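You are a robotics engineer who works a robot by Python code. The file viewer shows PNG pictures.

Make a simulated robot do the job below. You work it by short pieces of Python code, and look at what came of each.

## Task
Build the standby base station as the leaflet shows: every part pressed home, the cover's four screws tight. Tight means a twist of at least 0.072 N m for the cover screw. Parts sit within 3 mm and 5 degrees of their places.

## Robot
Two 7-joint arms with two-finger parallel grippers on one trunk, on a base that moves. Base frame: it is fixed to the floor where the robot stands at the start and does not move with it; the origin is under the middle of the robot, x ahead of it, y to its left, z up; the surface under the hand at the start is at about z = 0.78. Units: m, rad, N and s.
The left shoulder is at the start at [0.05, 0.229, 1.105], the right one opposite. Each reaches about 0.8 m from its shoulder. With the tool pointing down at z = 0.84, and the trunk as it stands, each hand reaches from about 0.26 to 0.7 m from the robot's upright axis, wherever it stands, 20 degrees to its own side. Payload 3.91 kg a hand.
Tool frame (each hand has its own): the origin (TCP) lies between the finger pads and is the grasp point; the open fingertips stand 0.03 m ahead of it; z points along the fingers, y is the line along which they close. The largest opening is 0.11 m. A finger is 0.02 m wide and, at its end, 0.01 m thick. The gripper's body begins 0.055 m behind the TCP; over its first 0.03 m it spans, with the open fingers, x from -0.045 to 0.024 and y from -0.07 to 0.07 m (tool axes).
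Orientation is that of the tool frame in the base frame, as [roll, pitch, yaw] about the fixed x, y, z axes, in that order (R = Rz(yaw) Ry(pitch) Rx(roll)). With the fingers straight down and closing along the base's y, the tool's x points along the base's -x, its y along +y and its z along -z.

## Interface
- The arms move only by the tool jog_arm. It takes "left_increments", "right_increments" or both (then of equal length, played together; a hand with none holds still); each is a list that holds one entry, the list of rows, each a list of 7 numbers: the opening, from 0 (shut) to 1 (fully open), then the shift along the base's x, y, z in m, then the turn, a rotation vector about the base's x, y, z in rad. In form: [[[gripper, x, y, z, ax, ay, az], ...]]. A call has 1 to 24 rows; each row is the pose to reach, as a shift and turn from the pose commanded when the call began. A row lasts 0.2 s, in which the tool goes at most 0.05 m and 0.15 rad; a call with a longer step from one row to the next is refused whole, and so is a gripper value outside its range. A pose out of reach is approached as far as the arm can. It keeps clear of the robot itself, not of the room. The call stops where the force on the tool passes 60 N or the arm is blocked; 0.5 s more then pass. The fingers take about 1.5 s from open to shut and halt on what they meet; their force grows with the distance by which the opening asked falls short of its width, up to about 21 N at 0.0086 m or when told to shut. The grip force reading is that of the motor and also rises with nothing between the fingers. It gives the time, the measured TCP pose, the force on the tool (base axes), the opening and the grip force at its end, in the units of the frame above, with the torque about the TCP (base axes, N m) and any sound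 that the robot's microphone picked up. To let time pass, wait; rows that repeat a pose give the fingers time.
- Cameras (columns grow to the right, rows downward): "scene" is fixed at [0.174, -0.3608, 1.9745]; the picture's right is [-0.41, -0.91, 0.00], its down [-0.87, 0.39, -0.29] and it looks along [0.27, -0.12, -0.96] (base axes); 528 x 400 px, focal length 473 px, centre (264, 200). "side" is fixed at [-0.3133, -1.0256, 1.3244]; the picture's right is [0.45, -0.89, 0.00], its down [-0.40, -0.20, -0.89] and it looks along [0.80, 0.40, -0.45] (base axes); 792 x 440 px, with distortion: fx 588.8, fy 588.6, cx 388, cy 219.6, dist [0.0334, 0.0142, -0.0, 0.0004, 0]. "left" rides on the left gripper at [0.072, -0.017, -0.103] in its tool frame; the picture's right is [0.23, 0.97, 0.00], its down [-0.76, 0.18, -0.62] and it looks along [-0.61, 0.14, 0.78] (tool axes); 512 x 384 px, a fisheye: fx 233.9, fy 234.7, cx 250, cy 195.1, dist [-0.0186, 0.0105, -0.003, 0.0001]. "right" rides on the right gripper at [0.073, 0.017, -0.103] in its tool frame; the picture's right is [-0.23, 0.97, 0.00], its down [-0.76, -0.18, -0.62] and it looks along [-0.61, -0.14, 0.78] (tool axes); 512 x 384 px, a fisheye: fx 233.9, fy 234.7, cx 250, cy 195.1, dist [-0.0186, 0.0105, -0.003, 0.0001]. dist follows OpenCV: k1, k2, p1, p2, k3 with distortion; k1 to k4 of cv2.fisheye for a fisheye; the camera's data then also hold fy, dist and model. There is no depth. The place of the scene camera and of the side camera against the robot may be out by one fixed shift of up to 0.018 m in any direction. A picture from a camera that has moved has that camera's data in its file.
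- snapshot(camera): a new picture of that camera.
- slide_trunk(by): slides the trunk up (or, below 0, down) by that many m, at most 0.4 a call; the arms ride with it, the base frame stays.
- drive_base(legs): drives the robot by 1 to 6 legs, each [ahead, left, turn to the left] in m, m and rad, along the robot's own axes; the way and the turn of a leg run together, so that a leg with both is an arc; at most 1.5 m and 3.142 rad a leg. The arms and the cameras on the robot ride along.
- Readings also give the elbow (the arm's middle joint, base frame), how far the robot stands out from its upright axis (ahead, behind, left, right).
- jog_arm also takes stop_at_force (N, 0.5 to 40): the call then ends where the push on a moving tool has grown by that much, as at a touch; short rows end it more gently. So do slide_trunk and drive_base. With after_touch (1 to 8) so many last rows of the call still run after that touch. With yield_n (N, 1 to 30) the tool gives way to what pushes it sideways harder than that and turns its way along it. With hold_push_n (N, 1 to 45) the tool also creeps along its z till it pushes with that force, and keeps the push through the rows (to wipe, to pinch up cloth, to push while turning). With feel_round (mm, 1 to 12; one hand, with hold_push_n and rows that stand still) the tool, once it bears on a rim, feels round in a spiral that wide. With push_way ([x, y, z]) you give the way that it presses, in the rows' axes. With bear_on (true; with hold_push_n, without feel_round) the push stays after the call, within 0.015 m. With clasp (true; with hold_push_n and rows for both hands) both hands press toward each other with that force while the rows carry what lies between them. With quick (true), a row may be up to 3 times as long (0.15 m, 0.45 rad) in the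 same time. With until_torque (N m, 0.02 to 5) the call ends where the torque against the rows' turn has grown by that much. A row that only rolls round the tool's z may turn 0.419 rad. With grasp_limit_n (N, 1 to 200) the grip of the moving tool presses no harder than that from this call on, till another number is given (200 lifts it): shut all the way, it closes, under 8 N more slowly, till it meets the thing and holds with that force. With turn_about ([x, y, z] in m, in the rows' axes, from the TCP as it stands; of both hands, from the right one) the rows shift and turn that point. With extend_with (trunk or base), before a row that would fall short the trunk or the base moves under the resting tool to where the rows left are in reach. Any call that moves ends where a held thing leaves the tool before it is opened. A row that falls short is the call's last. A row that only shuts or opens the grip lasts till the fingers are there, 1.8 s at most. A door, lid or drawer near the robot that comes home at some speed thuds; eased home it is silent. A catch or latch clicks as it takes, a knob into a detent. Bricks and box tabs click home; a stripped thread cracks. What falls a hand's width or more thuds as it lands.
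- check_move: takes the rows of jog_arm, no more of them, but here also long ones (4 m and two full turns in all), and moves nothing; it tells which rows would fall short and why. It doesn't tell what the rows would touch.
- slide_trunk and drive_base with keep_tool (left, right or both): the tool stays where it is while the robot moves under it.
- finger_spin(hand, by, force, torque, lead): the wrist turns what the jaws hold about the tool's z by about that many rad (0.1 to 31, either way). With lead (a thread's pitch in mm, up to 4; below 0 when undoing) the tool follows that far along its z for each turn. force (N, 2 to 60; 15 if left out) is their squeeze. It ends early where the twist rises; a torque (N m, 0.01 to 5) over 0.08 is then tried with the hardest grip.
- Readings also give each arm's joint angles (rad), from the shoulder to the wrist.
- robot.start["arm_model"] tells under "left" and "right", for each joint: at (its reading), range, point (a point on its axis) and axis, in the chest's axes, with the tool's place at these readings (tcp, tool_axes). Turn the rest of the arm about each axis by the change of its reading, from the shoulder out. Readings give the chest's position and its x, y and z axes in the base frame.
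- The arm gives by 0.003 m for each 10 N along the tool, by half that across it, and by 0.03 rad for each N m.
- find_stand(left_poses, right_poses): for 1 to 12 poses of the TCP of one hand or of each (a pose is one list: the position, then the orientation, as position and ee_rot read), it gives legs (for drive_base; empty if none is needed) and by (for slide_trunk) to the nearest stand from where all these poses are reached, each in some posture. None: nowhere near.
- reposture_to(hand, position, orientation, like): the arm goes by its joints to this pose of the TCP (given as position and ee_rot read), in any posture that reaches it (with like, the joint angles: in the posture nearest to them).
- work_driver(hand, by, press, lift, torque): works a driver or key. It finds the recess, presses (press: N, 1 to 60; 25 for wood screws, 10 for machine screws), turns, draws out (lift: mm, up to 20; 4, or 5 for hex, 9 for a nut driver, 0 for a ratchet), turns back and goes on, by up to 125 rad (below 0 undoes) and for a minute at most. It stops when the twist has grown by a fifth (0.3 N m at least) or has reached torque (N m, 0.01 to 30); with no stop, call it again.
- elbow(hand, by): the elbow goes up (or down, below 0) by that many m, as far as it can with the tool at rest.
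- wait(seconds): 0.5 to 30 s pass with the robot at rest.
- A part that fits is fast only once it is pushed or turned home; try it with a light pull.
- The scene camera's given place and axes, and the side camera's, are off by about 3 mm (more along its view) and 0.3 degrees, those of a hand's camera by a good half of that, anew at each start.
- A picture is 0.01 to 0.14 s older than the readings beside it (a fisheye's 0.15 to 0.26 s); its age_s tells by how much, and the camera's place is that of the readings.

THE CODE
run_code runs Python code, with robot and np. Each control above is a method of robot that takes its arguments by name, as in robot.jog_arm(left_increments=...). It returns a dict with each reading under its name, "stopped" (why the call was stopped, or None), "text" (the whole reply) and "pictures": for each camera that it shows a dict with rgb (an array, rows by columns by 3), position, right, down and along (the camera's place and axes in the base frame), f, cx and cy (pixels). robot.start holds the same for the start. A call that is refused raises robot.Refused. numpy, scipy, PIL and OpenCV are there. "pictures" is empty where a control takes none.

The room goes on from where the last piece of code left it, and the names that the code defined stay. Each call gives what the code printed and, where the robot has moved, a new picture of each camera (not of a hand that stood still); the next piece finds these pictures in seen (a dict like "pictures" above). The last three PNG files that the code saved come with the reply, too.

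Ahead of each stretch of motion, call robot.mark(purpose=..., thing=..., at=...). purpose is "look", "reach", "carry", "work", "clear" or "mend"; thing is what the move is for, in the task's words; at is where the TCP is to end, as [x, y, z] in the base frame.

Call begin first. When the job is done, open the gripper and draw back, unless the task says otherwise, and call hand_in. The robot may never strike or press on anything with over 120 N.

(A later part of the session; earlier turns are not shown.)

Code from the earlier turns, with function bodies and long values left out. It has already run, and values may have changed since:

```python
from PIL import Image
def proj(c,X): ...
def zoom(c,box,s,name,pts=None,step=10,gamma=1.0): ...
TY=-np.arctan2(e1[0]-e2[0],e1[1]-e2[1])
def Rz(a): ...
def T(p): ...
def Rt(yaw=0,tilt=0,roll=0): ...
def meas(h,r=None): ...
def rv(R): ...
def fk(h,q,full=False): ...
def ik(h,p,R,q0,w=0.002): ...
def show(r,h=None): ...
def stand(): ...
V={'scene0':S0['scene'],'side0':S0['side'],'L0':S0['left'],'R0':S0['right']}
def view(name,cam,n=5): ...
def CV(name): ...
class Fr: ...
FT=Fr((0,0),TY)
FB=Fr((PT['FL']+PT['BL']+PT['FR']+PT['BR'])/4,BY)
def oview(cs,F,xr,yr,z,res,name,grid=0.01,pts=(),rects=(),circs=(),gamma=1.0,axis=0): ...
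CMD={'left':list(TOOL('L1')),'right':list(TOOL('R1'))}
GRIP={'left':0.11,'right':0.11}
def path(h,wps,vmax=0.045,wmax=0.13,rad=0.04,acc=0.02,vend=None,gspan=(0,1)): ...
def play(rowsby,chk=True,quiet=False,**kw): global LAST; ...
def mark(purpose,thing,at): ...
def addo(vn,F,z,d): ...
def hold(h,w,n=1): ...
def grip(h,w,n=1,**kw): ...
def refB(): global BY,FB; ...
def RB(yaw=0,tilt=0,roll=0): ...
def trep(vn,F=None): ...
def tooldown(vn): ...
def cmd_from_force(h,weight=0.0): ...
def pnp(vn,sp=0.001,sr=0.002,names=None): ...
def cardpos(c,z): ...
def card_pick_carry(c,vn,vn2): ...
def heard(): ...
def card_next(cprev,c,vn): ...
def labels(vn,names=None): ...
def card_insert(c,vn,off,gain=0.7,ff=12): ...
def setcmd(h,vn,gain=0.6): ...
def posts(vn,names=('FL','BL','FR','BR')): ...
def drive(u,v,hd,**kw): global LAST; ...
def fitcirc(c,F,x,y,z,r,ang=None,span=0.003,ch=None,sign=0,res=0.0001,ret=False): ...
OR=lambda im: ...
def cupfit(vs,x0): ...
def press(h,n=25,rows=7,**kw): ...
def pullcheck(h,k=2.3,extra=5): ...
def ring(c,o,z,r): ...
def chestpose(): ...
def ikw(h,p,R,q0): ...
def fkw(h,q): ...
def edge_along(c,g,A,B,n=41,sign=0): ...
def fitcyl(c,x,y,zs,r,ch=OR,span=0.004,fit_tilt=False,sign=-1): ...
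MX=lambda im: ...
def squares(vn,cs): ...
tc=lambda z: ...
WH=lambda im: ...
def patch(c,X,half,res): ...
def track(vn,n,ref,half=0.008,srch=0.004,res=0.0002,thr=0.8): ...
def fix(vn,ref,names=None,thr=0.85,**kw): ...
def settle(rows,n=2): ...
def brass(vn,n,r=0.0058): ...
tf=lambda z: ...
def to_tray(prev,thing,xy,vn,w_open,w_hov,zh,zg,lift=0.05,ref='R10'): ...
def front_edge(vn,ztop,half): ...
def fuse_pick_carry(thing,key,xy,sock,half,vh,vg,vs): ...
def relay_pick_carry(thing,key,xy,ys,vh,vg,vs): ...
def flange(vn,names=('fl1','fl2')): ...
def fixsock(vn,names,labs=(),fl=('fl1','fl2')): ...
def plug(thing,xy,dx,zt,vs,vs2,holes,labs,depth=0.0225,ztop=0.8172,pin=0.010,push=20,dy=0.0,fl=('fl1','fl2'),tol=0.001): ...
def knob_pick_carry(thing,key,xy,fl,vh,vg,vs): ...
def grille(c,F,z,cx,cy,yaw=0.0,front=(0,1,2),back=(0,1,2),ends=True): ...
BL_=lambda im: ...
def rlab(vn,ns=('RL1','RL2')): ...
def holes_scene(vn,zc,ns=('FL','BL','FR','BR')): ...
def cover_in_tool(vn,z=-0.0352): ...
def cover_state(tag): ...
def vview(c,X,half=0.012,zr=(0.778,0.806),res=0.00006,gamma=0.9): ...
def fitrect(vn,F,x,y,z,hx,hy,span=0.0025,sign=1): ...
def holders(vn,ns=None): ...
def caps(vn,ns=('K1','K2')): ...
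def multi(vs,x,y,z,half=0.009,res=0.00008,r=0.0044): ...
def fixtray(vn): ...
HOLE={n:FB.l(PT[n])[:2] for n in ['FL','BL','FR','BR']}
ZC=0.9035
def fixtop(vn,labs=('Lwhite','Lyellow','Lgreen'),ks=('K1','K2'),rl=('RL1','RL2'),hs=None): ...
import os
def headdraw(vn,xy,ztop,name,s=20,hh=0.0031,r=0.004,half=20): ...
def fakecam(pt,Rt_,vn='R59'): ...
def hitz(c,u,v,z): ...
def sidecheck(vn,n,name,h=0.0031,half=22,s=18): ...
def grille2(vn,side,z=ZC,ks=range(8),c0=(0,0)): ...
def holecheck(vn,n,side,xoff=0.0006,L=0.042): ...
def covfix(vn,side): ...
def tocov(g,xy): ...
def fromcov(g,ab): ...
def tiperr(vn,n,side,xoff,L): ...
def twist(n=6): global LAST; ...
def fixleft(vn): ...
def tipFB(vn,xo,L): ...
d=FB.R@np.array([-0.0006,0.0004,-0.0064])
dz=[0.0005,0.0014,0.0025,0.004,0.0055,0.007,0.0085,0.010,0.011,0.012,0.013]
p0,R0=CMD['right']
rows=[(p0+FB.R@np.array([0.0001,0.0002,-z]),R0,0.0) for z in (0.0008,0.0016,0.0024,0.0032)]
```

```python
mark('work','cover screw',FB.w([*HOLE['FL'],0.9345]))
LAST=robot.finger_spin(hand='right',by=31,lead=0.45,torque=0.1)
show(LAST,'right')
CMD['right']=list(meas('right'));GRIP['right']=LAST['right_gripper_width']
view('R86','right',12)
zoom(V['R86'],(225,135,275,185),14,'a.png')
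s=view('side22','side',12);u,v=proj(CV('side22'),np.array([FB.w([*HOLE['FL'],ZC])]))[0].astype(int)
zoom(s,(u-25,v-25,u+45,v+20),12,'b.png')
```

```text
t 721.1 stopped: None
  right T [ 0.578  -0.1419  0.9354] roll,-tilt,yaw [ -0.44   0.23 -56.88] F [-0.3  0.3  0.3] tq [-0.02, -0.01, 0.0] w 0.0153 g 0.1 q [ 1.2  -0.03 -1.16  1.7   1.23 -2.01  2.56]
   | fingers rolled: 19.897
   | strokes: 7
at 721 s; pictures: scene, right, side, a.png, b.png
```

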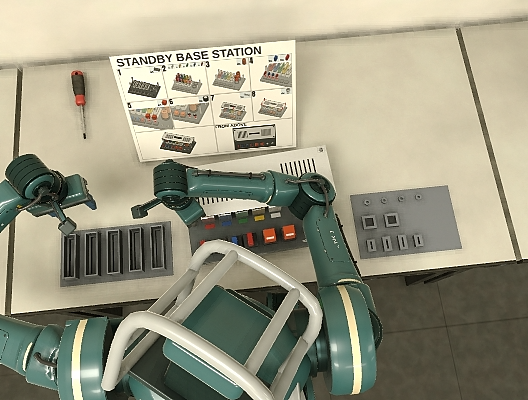

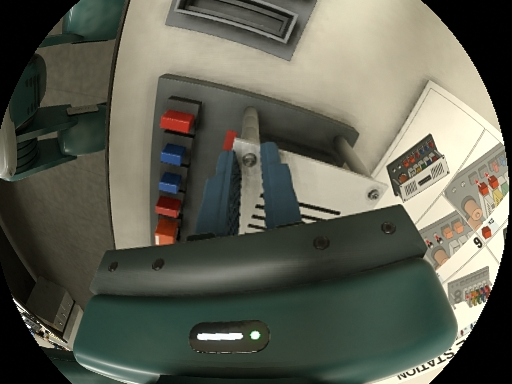

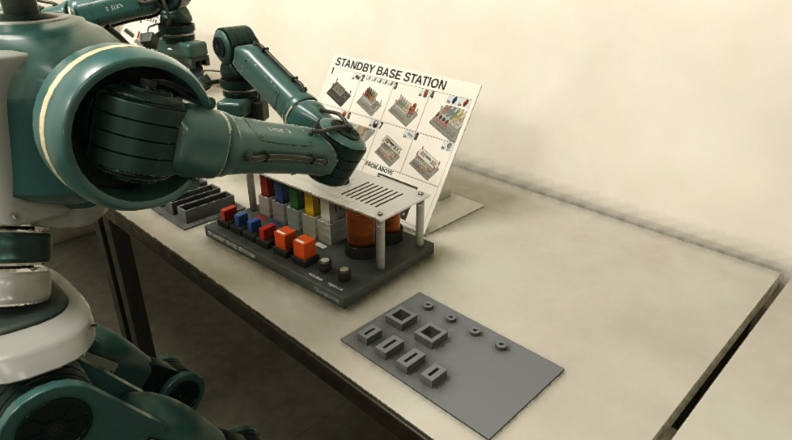

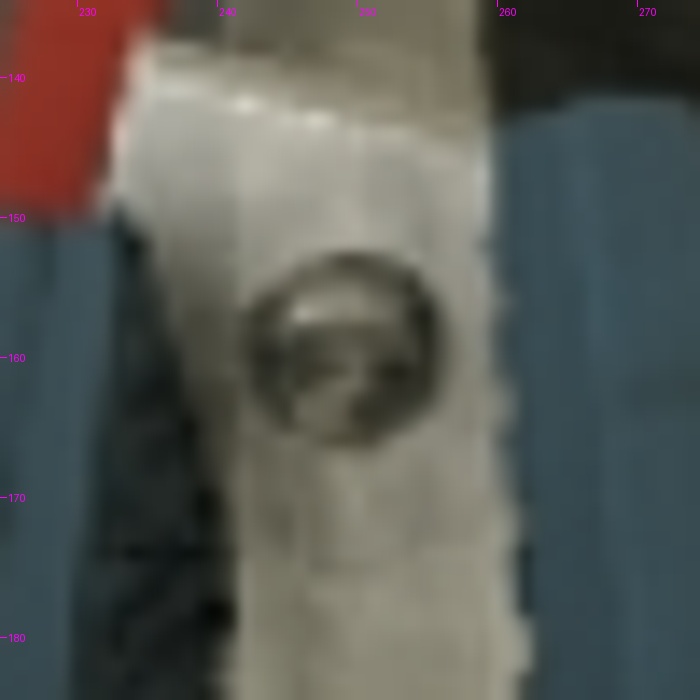

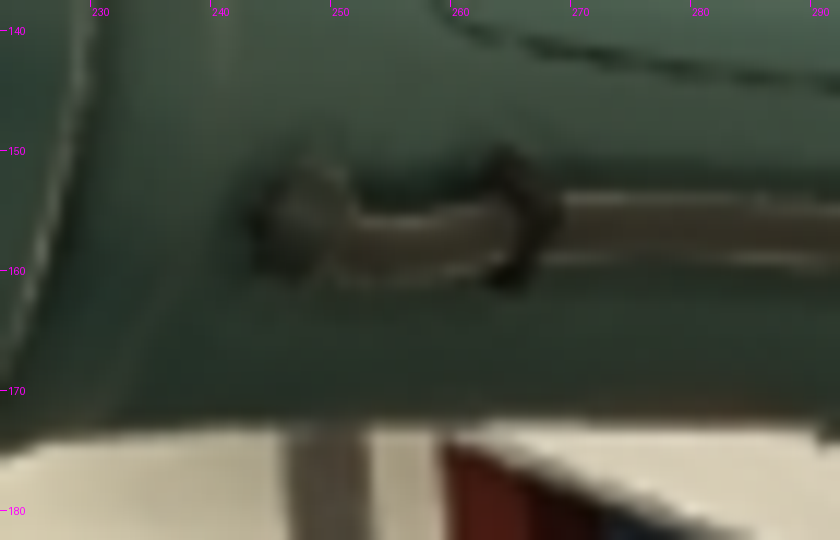

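```python
print(T(np.array(LAST['right_elbow'])),LAST['chest position'],LAST['right_joint angles'])
zoom(V['side22'],(230,90,440,240),5,'b.png',step=20)
```

```text
[ 0.55836 -0.41916  1.0019 ] [0.1422, -0.2688, 1.1081] [1.201, -0.026, -1.159, 1.696, 1.229, -2.009, 2.557]
at 721 s; pictures: b.png
```

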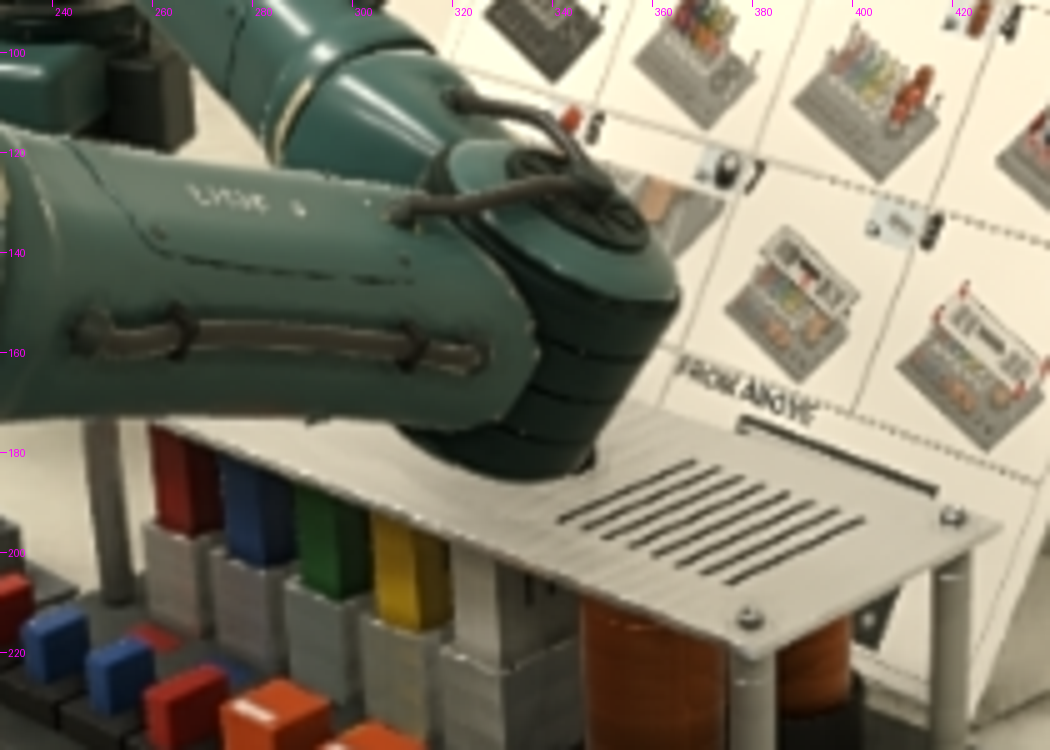

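```python
LAST=robot.finger_spin(hand='right',by=20,lead=0.15,torque=0.1)
show(LAST,'right');print(T(np.array(LAST['right_elbow'])))
CMD['right']=list(meas('right'));GRIP['right']=LAST['right_gripper_width']
view('R87','right',12)
zoom(V['R87'],(225,135,275,185),14,'a.png')
view('L87','left',10);view('scene87','scene',12)
zoom(V['scene87'],(55,60,105,150),10,'b.png')
```

```text
t 761.0 stopped: it turns too hard, or the strokes slip, at about 0.06 N m
  right T [ 0.5776 -0.1418  0.9353] roll,-tilt,yaw [-0.03  0.63 50.28] F [-0.2  0.8  0.5] tq [0.01, -0.02, -0.01] w 0.0161 g 0.0 q [ 1.28  0.   -1.24  1.69  1.31 -1.93  0.72]
   | fingers rolled: 6.981
   | strokes: 5
   | stopped: it turns too hard, or the strokes slip, at about 0.06 N m
[ 0.567   -0.42465  1.0248 ]
at 761 s; pictures: scene, right, side, a.png, b.png
```

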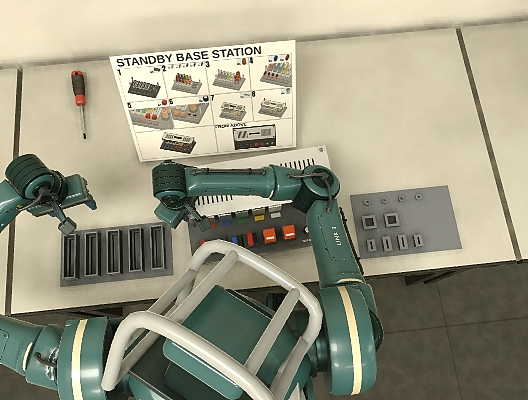

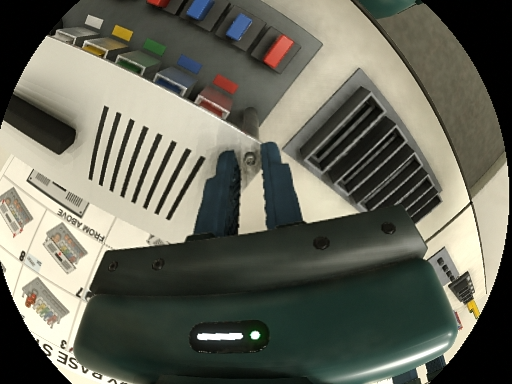

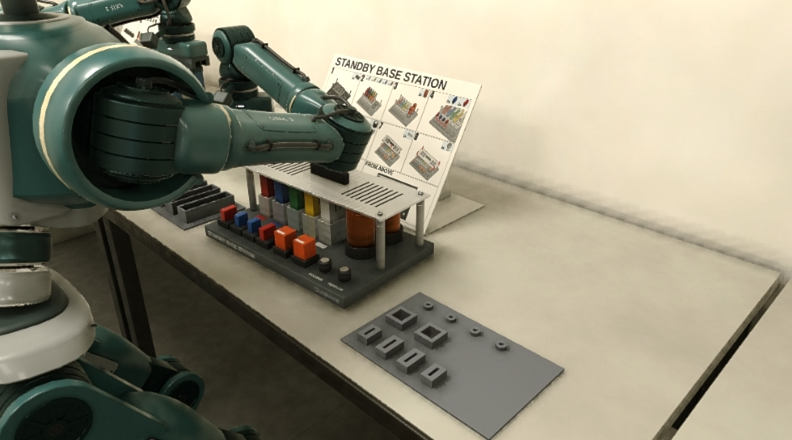

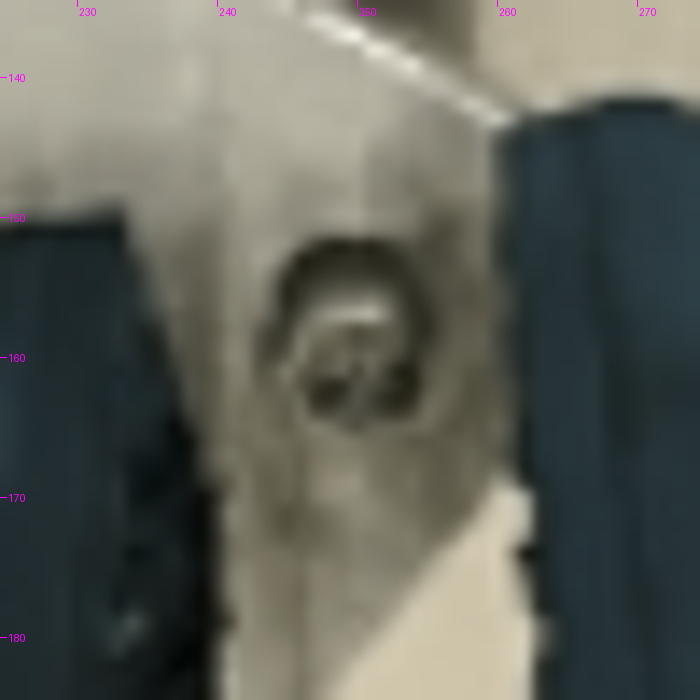

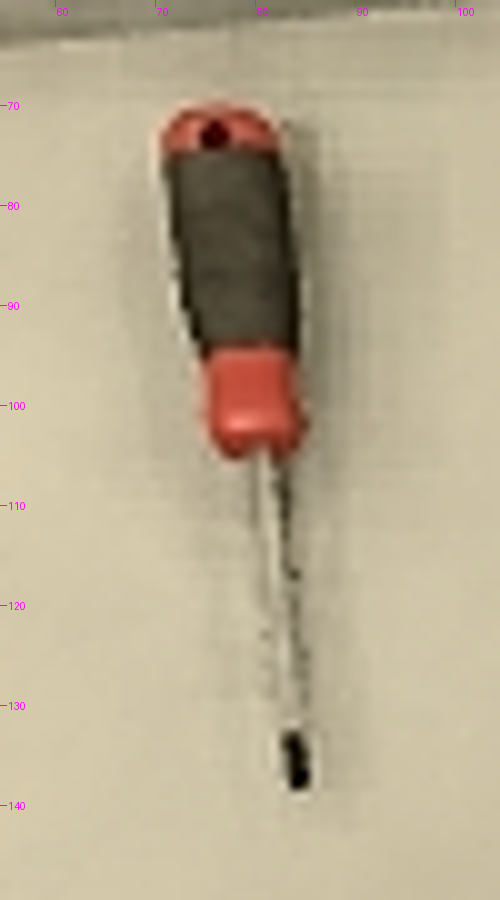

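```python
print(robot.start['arm_model'])
tip=FT.w([0.859,0.142,0.79]);butt=FT.w([1.061,0.159,0.796])
res=[]
for k,v in V.items():
    try:
        c=CV(k);uv=proj(c,np.array([tip,butt]));d=np.linalg.norm(np.array(c['position'])-tip)
        H,W=v['rgb'].shape[:2]
        if (uv>5).all() and (uv[:,0]<W-5).all() and (uv[:,1]<H-5).all() and d<0.45: res.append((round(d,3),k,uv.round().tolist()))
    except Exception as e: pass
for r in sorted(res): print(r)
```

```text
{'left': {'at': [1.81008, 0.09268, -1.4097, 1.47306, -1.34687, 1.77168, -1.71932], 'range': [[-1.15192, 2.96706], [-0.40143, 2.56563], [-2.56563, 2.56563], [0.03491, 2.51327], [-2.86234, 2.86234], [-2.00713, 2.00713], [-3.00197, 3.00197]], 'point': [[0.05, 0.1646, 0.0], [0.05, 0.229, 0.0], [0.14, 0.2376, 0.022], [0.3509, 0.238, 0.0767], [0.3839, 0.1487, 0.1002], [0.4135, -0.049, 0.141], [0.4135, -0.049, 0.086]], 'axis': [[0.0, -1.0, 0.0], [-0.2371, 0.0, 0.9715], [-0.9673, -0.0925, -0.2361], [0.2484, -0.1596, -0.9554], [-0.1448, 0.9691, -0.1996], [0.989, 0.1478, 0.0001], [-0.0001, 0.0, 1.0]], 'slides': [False, False, False, False, False, False, False], 'tcp': [0.4135, -0.049, -0.049], 'tool_axes': [[-1.0, 0.0003, -0.0001], [0.0003, 1.0, 0.0], [0.0001, 0.0, -1.0]]}, 'right': {'at': [-0.07976, 1.96524, 0.24365, 1.79594, 1.98915, -1.62612, 0.30124], 'range': [[-1.15192, 2.96706], [-0.40143, 2.56563], [-2.56563, 2.56563], [0.03491, 2.51327], [-2.86234, 2.86234], [-2.00713, 2.00713], [-3.00197, 3.00197]], 'point': [[0.05, -0.1646, 0.0], [0.05, -0.229, 0.0], [0.0528, -0.3149, 0.0356], [0.0792, -0.5133, 0.1216], [0.1757, -0.5025, 0.1351], [0.3702, -0.442, 0.1464], [0.3702, -0.442, 0.0914]], 'axis': [[0.0, -1.0, 0.0], [-0.9968, 0.0, 0.0797], [0.0306, -0.9232, 0.3831], [-0.169, 0.373, 0.9123], [0.9534, 0.2964, 0.0555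], [0.2969, -0.9549, 0.0001], [0.0002, 0.0, -1.0]], 'slides': [False, False, False, False, False, False, False], 'tcp': [0.3703, -0.442, -0.0436], 'tool_axes': [[-1.0, -0.0001, -0.0002], [-0.0001, 1.0, 0.0], [0.0002, 0.0, -1.0]]}}
(np.float64(0.254), 'L16', [[250.0, 160.0], [200.0, 264.0]])
(np.float64(0.274), 'L15', [[190.0, 148.0], [153.0, 249.0]])
(np.float64(0.416), 'R70', [[466.0, 114.0], [476.0, 194.0]])
(np.float64(0.443), 'R65', [[424.0, 197.0], [401.0, 264.0]])
(np.float64(0.445), 'R69', [[420.0, 202.0], [396.0, 269.0]])
(np.float64(0.446), 'L3', [[222.0, 299.0], [218.0, 333.0]])
(np.float64(0.447), 'L46', [[271.0, 223.0], [238.0, 278.0]])
(np.float64(0.448), 'L23', [[271.0, 223.0], [238.0, 278.0]])
(np.float64(0.448), 'L45', [[271.0, 223.0], [238.0, 278.0]])
(np.float64(0.448), 'L47', [[271.0, 223.0], [238.0, 278.0]])
(np.float64(0.448), 'L48', [[271.0, 223.0], [238.0, 278.0]])
(np.float64(0.45), 'R64', [[420.0, 194.0], [399.0, 261.0]])
at 761 s; pictures: none, as the robot has not moved
```

```python
ims=[np.array(zoom(V['L15'],(135,135,215,255),7,'c.png')),np.array(zoom(V['L16'],(185,145,265,265),7,'c.png'))]
Image.fromarray(np.concatenate(ims,1)).save('a.png');os.remove('c.png')
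oview(['scene87','L15','R70'],FT,(0.84,1.08),(0.11,0.19),0.7955,0.00025,'b.png',axis=1)
show(LAST);print(stand())
```

```text
t 761.0 stopped: it turns too hard, or the strokes slip, at about 0.06 N m
  left T [0.5925 0.0877 1.0004] roll,-tilt,yaw [ 0.09 -0.06 11.88] F [-0.   0.1  0.2] tq [0.01, -0.03, -0.02] w 0.0599 g 0.1 q [ 1.61  1.23 -1.32  2.09 -1.42  1.81 -2.04]
  right T [ 0.5776 -0.1418  0.9353] roll,-tilt,yaw [-0.03  0.63 50.28] F [-0.2  0.8  0.5] tq [0.01, -0.02, -0.01] w 0.0161 g 0.0 q [ 1.28  0.   -1.24  1.69  1.31 -1.93  0.72]
   | fingers rolled: 6.981
   | strokes: 5
   | stopped: it turns too hard, or the strokes slip, at about 0.06 N m
(np.float64(0.21765338052876199), np.float64(-0.20786374369861116), np.float64(-0.40554371767701214))
at 761 s; pictures: a.png, b.png
```

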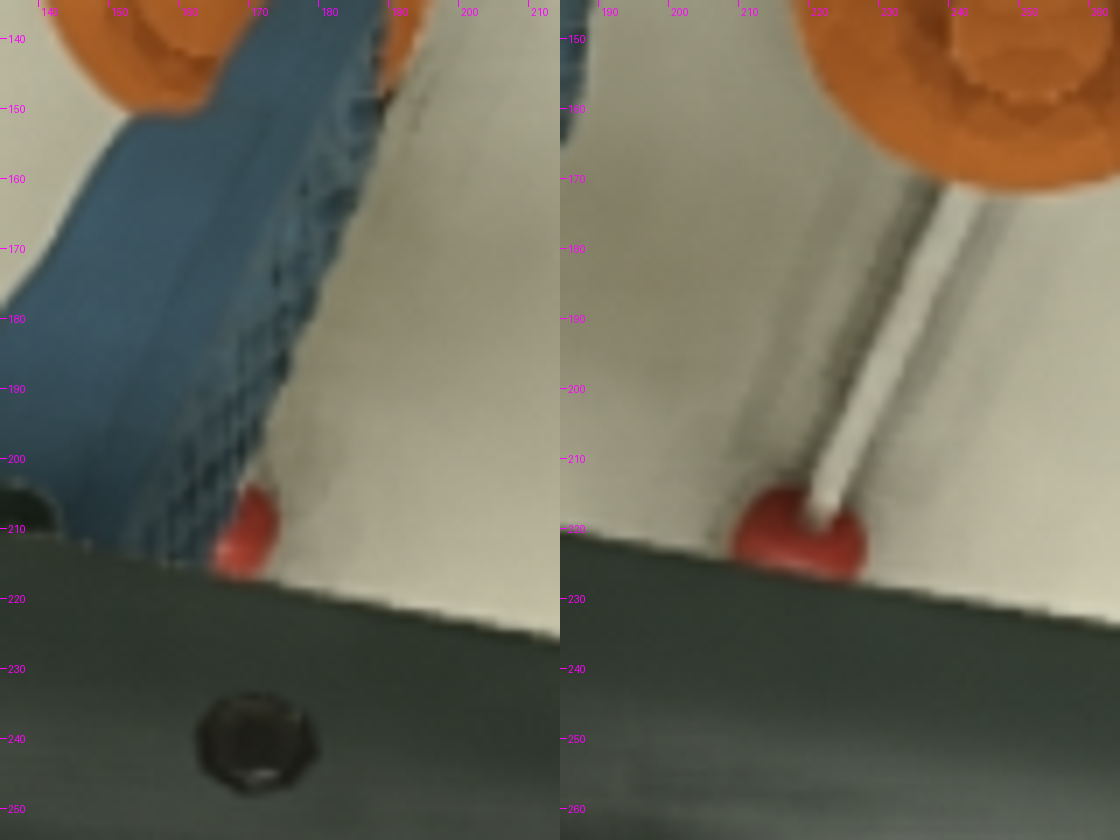

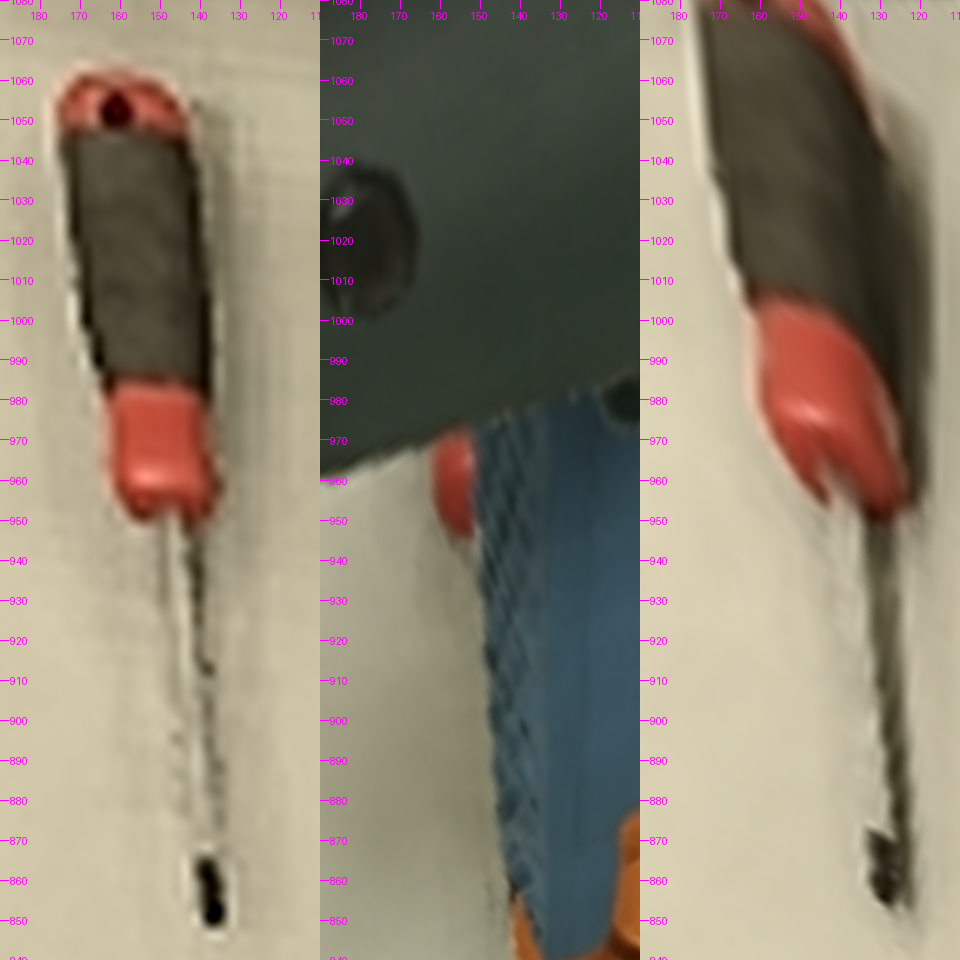

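```python
def ikS(h,p,R,q0,st,zc=1.11):
    c=FT.w([st[0],st[1],zc]);A=Rz(TY+np.radians(st[2]));r=ik(h,A.T@(p-c),A.T@R,q0);return r
def follow(h,rows,q0,st,zc=1.11,every=4):
    c=FT.w([st[0],st[1],zc]);A=Rz(TY+np.radians(st[2]));q=np.array(q0)
    for i,(p,R,w) in enumerate(rows):
        r=ik(h,A.T@(p-c),A.T@R,q);q=r[0] if isinstance(r,tuple) else r
        pp,RR,pts=fk(h,q,True)
        if i%every==0 or i==len(rows)-1: print(i,np.round(T(p),3),np.round(q,2),'err %.1f %.3f'%(1000*np.linalg.norm(c+A@pp-p),np.linalg.norm(rv(A@RR@R.T))),'elbow',np.round(T(c+A@pts[3]),2))
    return q
DY=6.2;DD=np.array([np.cos(np.radians(DY)),np.sin(np.radians(DY)),0]);BUTT=np.array([1.061,0.160,0.796])
TH=25
Rp=Rt(DY,TH);gp=FT.w(BUTT-0.093*DD);Pp=gp-0.018*Rp[:,2];print(T(Pp))
st=(0.272,-0.16,0)
q=follow('left',path('left',[(Pp+[0,0,0.08],Rp,0.05),(Pp,Rp,0.05)]),LAST['left_joint angles'],st)
sv=CMD['left'];CMD['left']=[Pp,Rp]
for yw in(-45,-70):
    Rh=Rt(yw,90+TH);Ph=FT.w([0.64,0.0,1.02])
    rows=path('left',[(Pp+[0,0,0.06],Rp,0),(FT.w([0.80,0.12,0.99]),Rt(0,60),0),(Ph,Rh,0)]);print(len(rows))
    follow('left',rows,q,st)
CMD['left']=sv
```

```text
[0.96098 0.14913 0.81231]
0 [0.604 0.09  0.999] [ 1.62  1.17 -1.32  2.28 -1.37  1.78 -1.8 ] err 0.0 0.000 elbow [0.46 0.35 1.12]
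4 [0.75  0.114 0.955] [ 1.53  1.01 -1.42  1.86 -1.72  1.59 -2.13] err 0.0 0.000 elbow [0.5  0.32 1.11]
8 [0.91  0.141 0.908] [ 1.46  0.72 -1.46  1.22 -1.89  1.27 -2.49] err 0.0 0.000 elbow [0.57 0.26 1.08]
12 [0.961 0.149 0.812] [ 1.31  0.52 -1.47  0.8  -1.91  1.   -2.67] err 0.0 0.000 elbow [0.59 0.2  1.04]
18
0 [0.961 0.149 0.824] [ 1.33  0.53 -1.47  0.82 -1.91  1.02 -2.67] err 0.0 0.000 elbow [0.59 0.21 1.05]
4 [0.874 0.133 0.936] [ 1.38  0.98 -1.44  1.73 -2.28  1.05 -2.18] err 0.0 0.000 elbow [0.51 0.32 1.08]
8 [0.772 0.099 0.995] [ 0.73  1.25 -0.83  2.31 -2.81  0.91 -1.96] err 0.2 0.001 elbow [0.41 0.36 1.03]
12 [0.706 0.049 1.008] [-0.18  0.82 -0.03  2.43 -2.81  0.39 -2.54] err 0.0 0.000 elbow [0.3 0.3 0.9]
16 [0.645 0.003 1.019] [-0.32  0.83 -0.15  2.38 -2.81 -0.24 -2.71] err 0.0 0.000 elbow [0.28 0.3  0.9 ]
17 [ 0.64 -0.    1.02] [-0.31  0.83 -0.17  2.38 -2.81 -0.29 -2.72] err 0.0 0.000 elbow [0.28 0.3  0.9 ]
20
0 [0.961 0.149 0.825] [ 1.33  0.53 -1.47  0.82 -1.91  1.02 -2.67] err 0.0 0.000 elbow [0.59 0.21 1.05]
4 [0.872 0.133 0.938] [ 1.38  0.99 -1.43  1.75 -2.29  1.05 -2.17] err 0.0 0.000 elbow [0.51 0.32 1.08]
8 [0.775 0.101 0.994] [ 1.25  1.34 -1.39  2.27 -2.78  0.77 -1.83] err 0.0 0.000 elbow [0.41 0.37 1.08]
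12 [0.721 0.061 1.005] [-0.08  1.22 -0.14  2.32 -2.81  0.18 -2.16] err 0.0 0.000 elbow [0.33 0.36 1.  ]
16 [0.667 0.02  1.015] [-0.1   1.19 -0.28  2.22 -2.81 -0.45 -2.31] err 0.0 0.000 elbow [0.33 0.35 0.99]
19 [ 0.64 -0.    1.02] [ 0.1   1.18 -0.55  2.16 -2.81 -0.72 -2.38] err 0.0 0.000 elbow [0.35 0.35 0.98]
at 761 s; pictures: none, as the robot has not moved
```

```python
sv=dict(CMD);CMD['left']=[Pp,Rp]
def handover(al,yw,G):
    RL=Rt(-90+yw,TH+90-al);RR=Rt(yw,0,al);t=RR[:,2]
    G=FT.w(G);return G-0.018*RL[:,2],RL,G-0.053*t,RR,t
for al,yw,G in((45,0,[0.68,-0.06,1.03]),(45,20,[0.70,-0.06,1.03]),(60,10,[0.70,-0.06,1.03]),(35,10,[0.70,-0.06,1.03])):
    PL,RL,PR,RR,t=handover(al,yw,G);print('==',al,yw,'check',np.round(RL.T@t,3))
    CMD['left']=[Pp,Rp]
    rows=path('left',[(Pp+[0,0,0.06],Rp,0),(FT.w([0.84,0.10,0.98]),Rt(-15,35),0),(PL,RL,0)]);print(len(rows))
    follow('left',rows,q,st,every=6)
    CMD['right']=sv['right']
    rows=path('right',[(CMD['right'][0]+[0,0,0.1],Rt(20),0),(PR-0.1*t,RR,0),(PR,RR,0)])
    follow('right',rows,LAST['right_joint angles'],st,every=100)
CMD.update(sv)
```

```text
== 45 0 check [ 0.906  0.    -0.423]
18
0 [0.961 0.149 0.825] [ 1.33  0.53 -1.47  0.83 -1.91  1.02 -2.67] err 0.0 0.000 elbow [0.59 0.21 1.05]
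6 [0.825 0.086 0.984] [ 1.47  1.05 -1.37  1.83 -1.83  1.08 -2.68] err 0.0 0.000 elbow [0.49 0.33 1.1 ]
12 [0.738 0.009 1.016] [ 2.28  1.06 -2.42  2.21 -1.57  0.2  -2.95] err 38.1 0.177 elbow [0.46 0.33 1.21]
17 [ 0.68  -0.043  1.036] [ 2.26  0.91 -2.52  1.98 -2.81 -0.72 -1.94] err 14.5 0.039 elbow [0.49 0.31 1.23]
0 [ 0.578 -0.142  0.942] [ 1.27  0.15 -1.24  2.02  1.42 -1.96  0.95] err 0.0 0.000 elbow [ 0.62 -0.42  1.02]
14 [ 0.68  -0.097  1.067] [ 1.25  0.3  -0.88  1.84  1.53 -1.44  1.4 ] err 0.0 0.000 elbow [ 0.61 -0.47  1.03]
== 45 20 check [ 0.906  0.    -0.423]
16
0 [0.961 0.149 0.825] [ 1.33  0.53 -1.47  0.82 -1.91  1.02 -2.67] err 0.0 0.000 elbow [0.59 0.21 1.05]
6 [0.826 0.085 0.985] [ 1.47  1.05 -1.37  1.85 -1.87  1.08 -2.64] err 0.0 0.000 elbow [0.49 0.33 1.1 ]
12 [ 0.727 -0.012  1.024] [ 2.33  1.07 -2.47  2.23 -1.57  0.11 -2.95] err 15.7 0.072 elbow [0.45 0.33 1.21]
15 [ 0.694 -0.044  1.036] [ 2.33  1.05 -2.52  2.18 -2.81 -0.28 -1.84] err 3.6 0.009 elbow [0.45 0.33 1.21]
0 [ 0.578 -0.142  0.942] [ 1.27  0.15 -1.24  2.02  1.42 -1.96  0.95] err 0.0 0.000 elbow [ 0.62 -0.42  1.02]
13 [ 0.713 -0.095  1.067] [ 1.29  0.19 -0.86  1.48  1.74 -1.59  0.9 ] err 0.0 0.000 elbow [ 0.62 -0.43  1.04]
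== 60 10 check [ 0.906  0.    -0.423]
17
0 [0.961 0.149 0.824] [ 1.33  0.53 -1.47  0.82 -1.91  1.02 -2.67] err 0.0 0.000 elbow [0.59 0.21 1.05]
6 [0.83  0.088 0.983] [ 1.48  1.02 -1.38  1.81 -1.86  1.12 -2.65] err 0.0 0.000 elbow [0.5  0.32 1.1 ]
12 [ 0.741 -0.001  1.022] [ 1.9   1.1  -1.84  2.17 -1.57  0.67 -2.95] err 28.9 0.133 elbow [0.47 0.34 1.16]
16 [ 0.697 -0.045  1.04 ] [ 2.41  0.84 -2.52  2.31 -1.64  0.05 -2.95] err 53.6 0.227 elbow [0.48 0.29 1.26]
0 [ 0.578 -0.142  0.942] [ 1.27  0.15 -1.24  2.02  1.42 -1.96  0.94] err 0.0 0.000 elbow [ 0.62 -0.42  1.02]
16 [ 0.708 -0.105  1.056] [ 1.08  0.3  -0.75  1.69  1.7  -1.35  0.99] err 0.0 0.000 elbow [ 0.59 -0.47  0.98]
== 35 10 check [ 0.906  0.    -0.423]
18
0 [0.961 0.149 0.824] [ 1.33  0.53 -1.47  0.82 -1.91  1.02 -2.67] err 0.0 0.000 elbow [0.59 0.21 1.05]
6 [0.829 0.088 0.983] [ 1.47  1.04 -1.37  1.83 -1.87  1.08 -2.64] err 0.0 0.000 elbow [0.49 0.33 1.1 ]
12 [0.75  0.01  1.014] [ 2.25  1.1  -2.44  2.17 -1.57  0.08 -2.95] err 22.7 0.108 elbow [0.45 0.34 1.19]
17 [ 0.697 -0.043  1.033] [ 2.1   1.09 -2.37  2.04 -2.77 -0.57 -2.02] err 0.0 0.000 elbow [0.46 0.34 1.18]
0 [ 0.578 -0.142  0.942] [ 1.27  0.15 -1.24  2.02  1.42 -1.96  0.95] err 0.0 0.000 elbow [ 0.62 -0.42  1.02]
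12 [ 0.705 -0.09   1.073] [ 1.39  0.19 -0.93  1.56  1.62 -1.61  1.17] err 0.0 0.000 elbow [ 0.63 -0.43  1.07]
at 761 s; pictures: none, as the robot has not moved
```

```python
FLIP=Rz(np.pi)
sv=dict(CMD)
Rpf=Rp@FLIP
# turn the hand counter-clockwise on the way
p0,R0=CMD['left']
rows=path('left',[(FT.w([0.76,0.12,0.98]),Rt(DY,12)@Rz(-np.pi/2),0.05),(Pp+[0,0,0.08],Rpf,0.05),(Pp,Rpf,0.05)]);print(len(rows))
qf=follow('left',rows,LAST['left_joint angles'],st,every=8)
for al,yw,G in((60,10,[0.70,-0.04,1.03]),(55,20,[0.72,-0.04,1.02]),(65,20,[0.72,-0.02,1.02]),(50,25,[0.73,-0.03,1.02])):
    PL,RL,PR,RR,t=handover(al,yw,G);RL=RL@FLIP;print('==',al,yw,'check',np.round(RL.T@t,3))
    CMD['left']=[Pp,Rpf]
    rows=path('left',[(Pp+[0,0,0.06],Rpf,0),(FT.w([0.86,0.11,0.98]),Rt(-15,35)@FLIP,0),(PL,RL,0)]);print(len(rows))
    follow('left',rows,qf,st,every=6)
    CMD['right']=sv['right']
    rows=path('right',[(CMD['right'][0]+[0,0,0.1],Rt(20),0),(PR-0.1*t,RR,0),(PR,RR,0)])
    follow('right',rows,LAST['right_joint angles'],st,every=100)
CMD.update(sv)
```

```text
28
0 [0.597 0.089 1.002] [ 1.63  1.17 -1.32  2.3  -1.35  1.78 -1.75] err 0.0 0.000 elbow [0.46 0.35 1.12]
8 [0.707 0.11  0.987] [ 1.59  1.09 -1.38  1.99 -1.58  1.65 -1.03] err 0.0 0.000 elbow [0.48 0.33 1.12]
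16 [0.828 0.13  0.95 ] [ 1.5   0.91 -1.4   1.58 -1.78  1.46 -0.27] err 0.0 0.000 elbow [0.53 0.3  1.1 ]
24 [0.95  0.148 0.889] [ 1.39  0.61 -1.37  1.   -1.96  1.19  0.49] err 0.0 0.000 elbow [0.58 0.23 1.07]
27 [0.961 0.149 0.812] [ 1.28  0.51 -1.38  0.8  -1.97  1.02  0.45] err 0.0 0.000 elbow [0.59 0.2  1.03]
== 60 10 check [-0.906 -0.    -0.423]
16
0 [0.961 0.149 0.825] [ 1.29  0.52 -1.38  0.82 -1.97  1.05  0.46] err 0.0 0.000 elbow [0.59 0.21 1.04]
6 [0.838 0.091 0.988] [ 1.4   1.02 -1.26  1.76 -1.82  1.12  0.35] err 0.0 0.000 elbow [0.5  0.32 1.09]
12 [0.732 0.004 1.027] [ 1.28  1.14 -1.1   2.   -1.27  0.98 -0.37] err 0.0 0.000 elbow [0.47 0.34 1.08]
15 [ 0.697 -0.025  1.04 ] [ 1.24  1.11 -1.04  2.03 -1.1   1.01 -0.59] err 0.0 0.000 elbow [0.47 0.34 1.07]
0 [ 0.578 -0.142  0.942] [ 1.27  0.15 -1.24  2.02  1.42 -1.96  0.94] err 0.0 0.000 elbow [ 0.62 -0.42  1.02]
16 [ 0.708 -0.085  1.056] [ 1.09  0.25 -0.78  1.67  1.67 -1.33  1.01] err 0.0 0.000 elbow [ 0.6  -0.45  0.98]
== 55 20 check [-0.906 -0.    -0.423]
15
0 [0.961 0.149 0.825] [ 1.29  0.52 -1.38  0.82 -1.97  1.05  0.46] err 0.0 0.000 elbow [0.59 0.21 1.04]
6 [0.838 0.089 0.987] [ 1.39  1.02 -1.26  1.78 -1.84  1.1   0.37] err 0.0 0.000 elbow [0.5  0.32 1.08]
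12 [ 0.732 -0.009  1.023] [ 1.23  1.16 -1.11  2.06 -1.32  0.8  -0.33] err 0.0 0.000 elbow [0.46 0.35 1.07]
14 [ 0.715 -0.025  1.029] [ 1.19  1.15 -1.08  2.09 -1.22  0.79 -0.47] err 0.0 0.000 elbow [0.46 0.35 1.07]
0 [ 0.578 -0.142  0.942] [ 1.27  0.15 -1.24  2.02  1.42 -1.96  0.95] err 0.0 0.000 elbow [ 0.62 -0.42  1.02]
15 [ 0.735 -0.081  1.05 ] [ 1.2   0.16 -0.81  1.38  1.76 -1.5   0.76] err 0.0 0.000 elbow [ 0.61 -0.42  1.01]
== 65 20 check [-0.906 -0.    -0.423]
15
0 [0.961 0.149 0.824] [ 1.29  0.52 -1.38  0.82 -1.97  1.05  0.46] err 0.0 0.000 elbow [0.59 0.21 1.04]
6 [0.84  0.094 0.986] [ 1.41  1.01 -1.27  1.76 -1.84  1.14  0.37] err 0.0 0.000 elbow [0.5  0.32 1.09]
12 [0.733 0.007 1.025] [ 1.31  1.14 -1.12  2.02 -1.35  0.99 -0.28] err 0.0 0.000 elbow [0.47 0.34 1.08]
14 [ 0.715 -0.007  1.032] [ 1.3   1.13 -1.1   2.05 -1.27  1.   -0.39] err 0.0 0.000 elbow [0.47 0.34 1.08]
0 [ 0.578 -0.142  0.942] [ 1.27  0.15 -1.24  2.02  1.42 -1.96  0.95] err 0.0 0.000 elbow [ 0.62 -0.42  1.02]
16 [ 0.736 -0.065  1.042] [ 1.11  0.13 -0.77  1.35  1.81 -1.41  0.68] err 0.0 0.000 elbow [ 0.61 -0.41  0.98]
== 50 25 check [-0.906 -0.    -0.423]
15
0 [0.961 0.149 0.824] [ 1.29  0.52 -1.38  0.82 -1.97  1.05  0.46] err 0.0 0.000 elbow [0.59 0.21 1.04]
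6 [0.841 0.092 0.986] [ 1.39  1.02 -1.26  1.78 -1.85  1.09  0.4 ] err 0.0 0.000 elbow [0.5  0.32 1.08]
12 [ 0.74  -0.     1.022] [ 1.19  1.21 -1.12  2.09 -1.35  0.67 -0.3 ] err 0.0 0.000 elbow [0.44 0.35 1.07]
14 [ 0.723 -0.015  1.028] [ 1.14  1.21 -1.08  2.11 -1.23  0.64 -0.47] err 0.0 0.000 elbow [0.44 0.35 1.07]
0 [ 0.578 -0.142  0.942] [ 1.27  0.15 -1.24  2.02  1.42 -1.96  0.95] err 0.0 0.000 elbow [ 0.62 -0.42  1.02]
14 [ 0.747 -0.067  1.054] [ 1.31  0.07 -0.85  1.2   1.77 -1.59  0.66] err 0.0 0.000 elbow [ 0.62 -0.39  1.04]
at 761 s; pictures: none, as the robot has not moved
```

```python
s0=stand();dv=FT.R@np.array([st[0]-s0[0],st[1]-s0[1],0])
H0=Pp+[0,0,0.09]-dv
mark('reach','screwdriver',Pp)
pl,Rl=CMD['left']
Rmid=Rt(9,12)@Rz(-np.pi/2)
rowsL=path('left',[((pl+H0)/2+[0,0,0.02],Rmid,0.055),(H0,Rpf,0.055)],wmax=0.146,acc=0.05,rad=0.1);print(len(rowsL))
pr,Rr=CMD['right']
rowsR=path('right',[(pr+[0,0,0.05],Rr,0.016),(FT.w([0.61,-0.24,1.08]),Rt(10),0.05)],vmax=0.025,rad=0.03);print(len(rowsR))
r=play({'left':rowsL,'right':rowsR})
print(T(np.array(LAST['left_elbow'])),T(np.array(LAST['right_elbow'])),LAST['stands out'])
```

```text
22
9
  read-cmd left [-1.  -0.4 -2.8] [0.5 0.4 3. ]
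  read-cmd right [ 1.2  1.5 -0.8] [ 1.6  0.3 -1.2]
t 766.0 stopped: None
  left T [0.9057 0.1009 0.8995] roll,-tilt,yaw [  -0.03   24.98 -173.64] F [ 0.4 -0.4  0.3] tq [0.01, -0.02, -0.03] w 0.0555 g 0.0 q [ 1.4   0.59 -1.34  0.94 -1.96  1.21  0.48]
  right T [ 0.6112 -0.2385  1.0792] roll,-tilt,yaw [0.09 0.   9.93] F [ 0.   0.2 -0.4] tq [-0.01, 0.0, 0.02] w 0.0503 g 0.0 q [ 1.88  0.34 -1.42  1.71  1.9  -1.78  1.25]
   | left joints allow a turn about the tool's z of: [3.491, -2.618]
   | right joints allow a turn about the tool's z of: [2.269, -4.189]
[0.5375 0.1738 1.0682] [ 0.54757 -0.52422  1.2019 ] [0.726, 0.295, 0.449, 0.37]
at 766 s; pictures: scene, right, left, side
```

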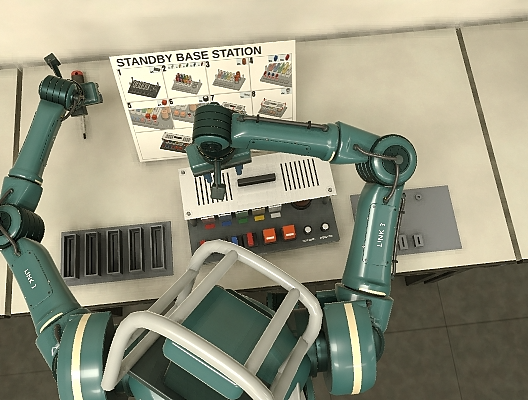

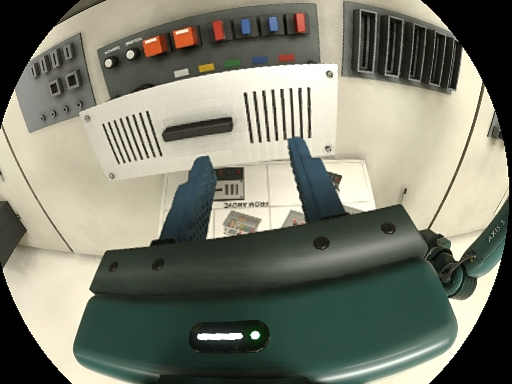

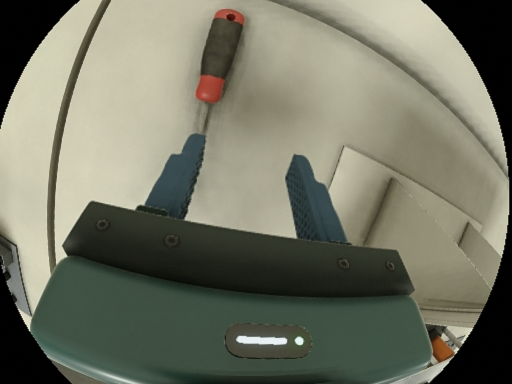

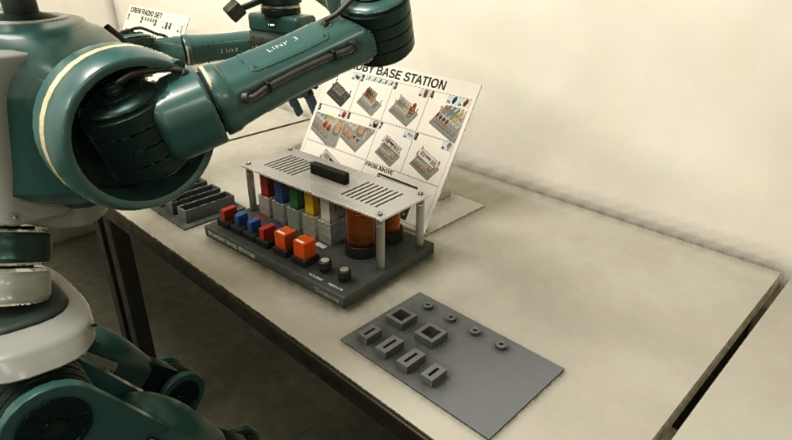

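```python
view('R88','right',10);view('L88','left',8)
drive(st[0],st[1],s0[2])
view('L89','left',10);view('R89','right',10)
oview(['scene87','L88','L89'],FT,(0.84,1.08),(0.11,0.19),0.796,0.00025,'a.png',axis=1)
```

```text
t 767.3 stopped: None
  left T [0.9594 0.1471 0.8982] roll,-tilt,yaw [  -0.03   24.81 -173.82] F [-0.2  0.7  0.1] tq [-0.02, -0.03, 0.01] w 0.0555 g 0.0 q [ 1.4   0.59 -1.34  0.94 -1.96  1.21  0.48]
  right T [ 0.6659 -0.1926  1.0797] roll,-tilt,yaw [0.09 0.11 9.93] F [-0.4  0.4  0.1] tq [-0.02, 0.03, -0.01] w 0.0503 g 0.1 q [ 1.88  0.34 -1.42  1.71  1.9  -1.78  1.25]
stand [ 0.2748 -0.1668 -0.2337]
at 767 s; pictures: scene, right, left, side, a.png
```

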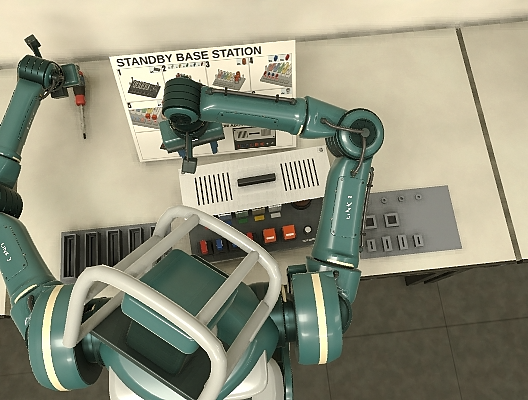

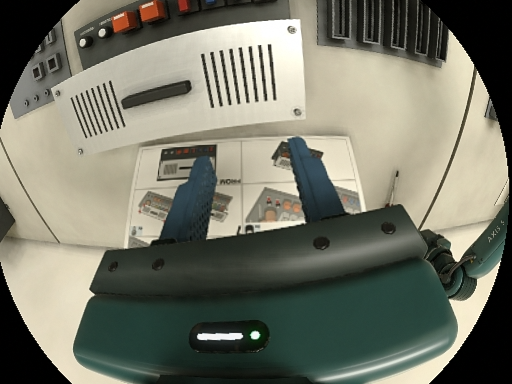

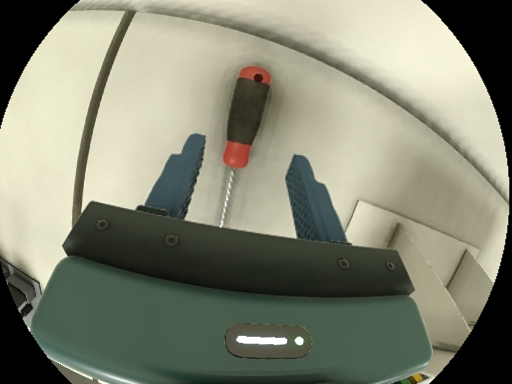

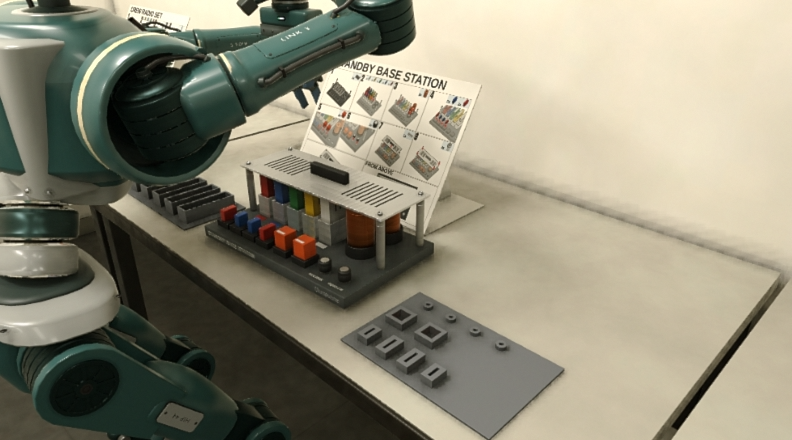

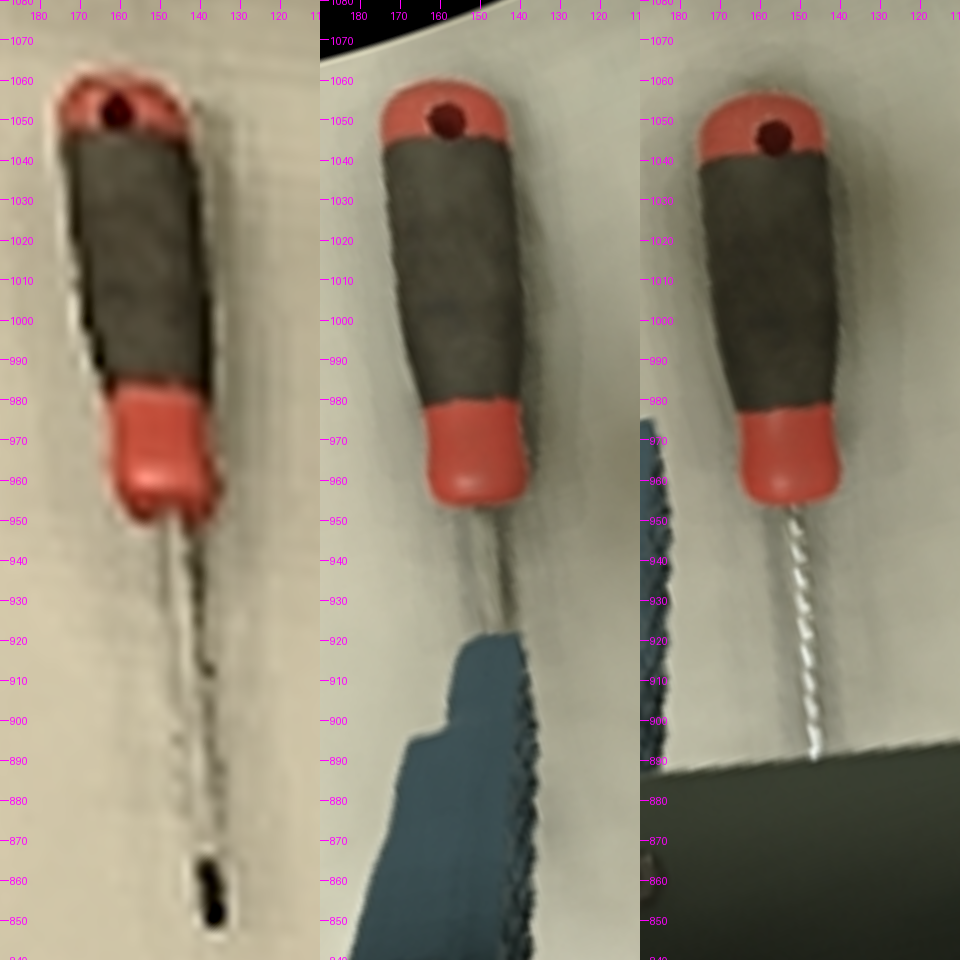

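```python
DY=5.0;Rp=Rt(DY,TH);Rpf=Rp@FLIP
GP=FT.w([0.969,0.1531,0.7955]);Pp=GP-0.021*Rp[:,2];print(T(Pp))
trep('L89',FT)
mark('reach','screwdriver',Pp)
rows=settle(path('left',[(Pp+[0,0,0.012],Rpf,0.05)],vmax=0.03,acc=0.01,vend=0.006),2)
play({'left':rows})
view('L90','left',10);trep('L90',FT)
oview(['L89','L90'],FT,(0.90,1.08),(0.10,0.21),0.7955,0.0002,'a.png',axis=1,pts=[T(GP)[:2]])
```

```text
[0.96016 0.15233 0.81453]
L89 tool [0.9593 0.1478 0.8989] [  -0.06   24.92 -173.82]
  read-cmd left [0.2 1.7 2.1] [ 1.3  1.4 -4.7]
t 769.0 stopped: None
  left T [0.9604 0.154  0.8286] roll,-tilt,yaw [  -0.09   24.92 -175.31] F [-0.6 -0.2  0.2] tq [-0.02, 0.02, 0.0] w 0.0504 g 0.1 q [ 1.29  0.56 -1.35  0.85 -1.97  1.06  0.42]
   | left joints allow a turn about the tool's z of: [3.491, -2.618]
L90 tool [0.96   0.1542 0.8284] [  -0.11   24.93 -175.26]
at 769 s; pictures: scene, left, side, a.png
```

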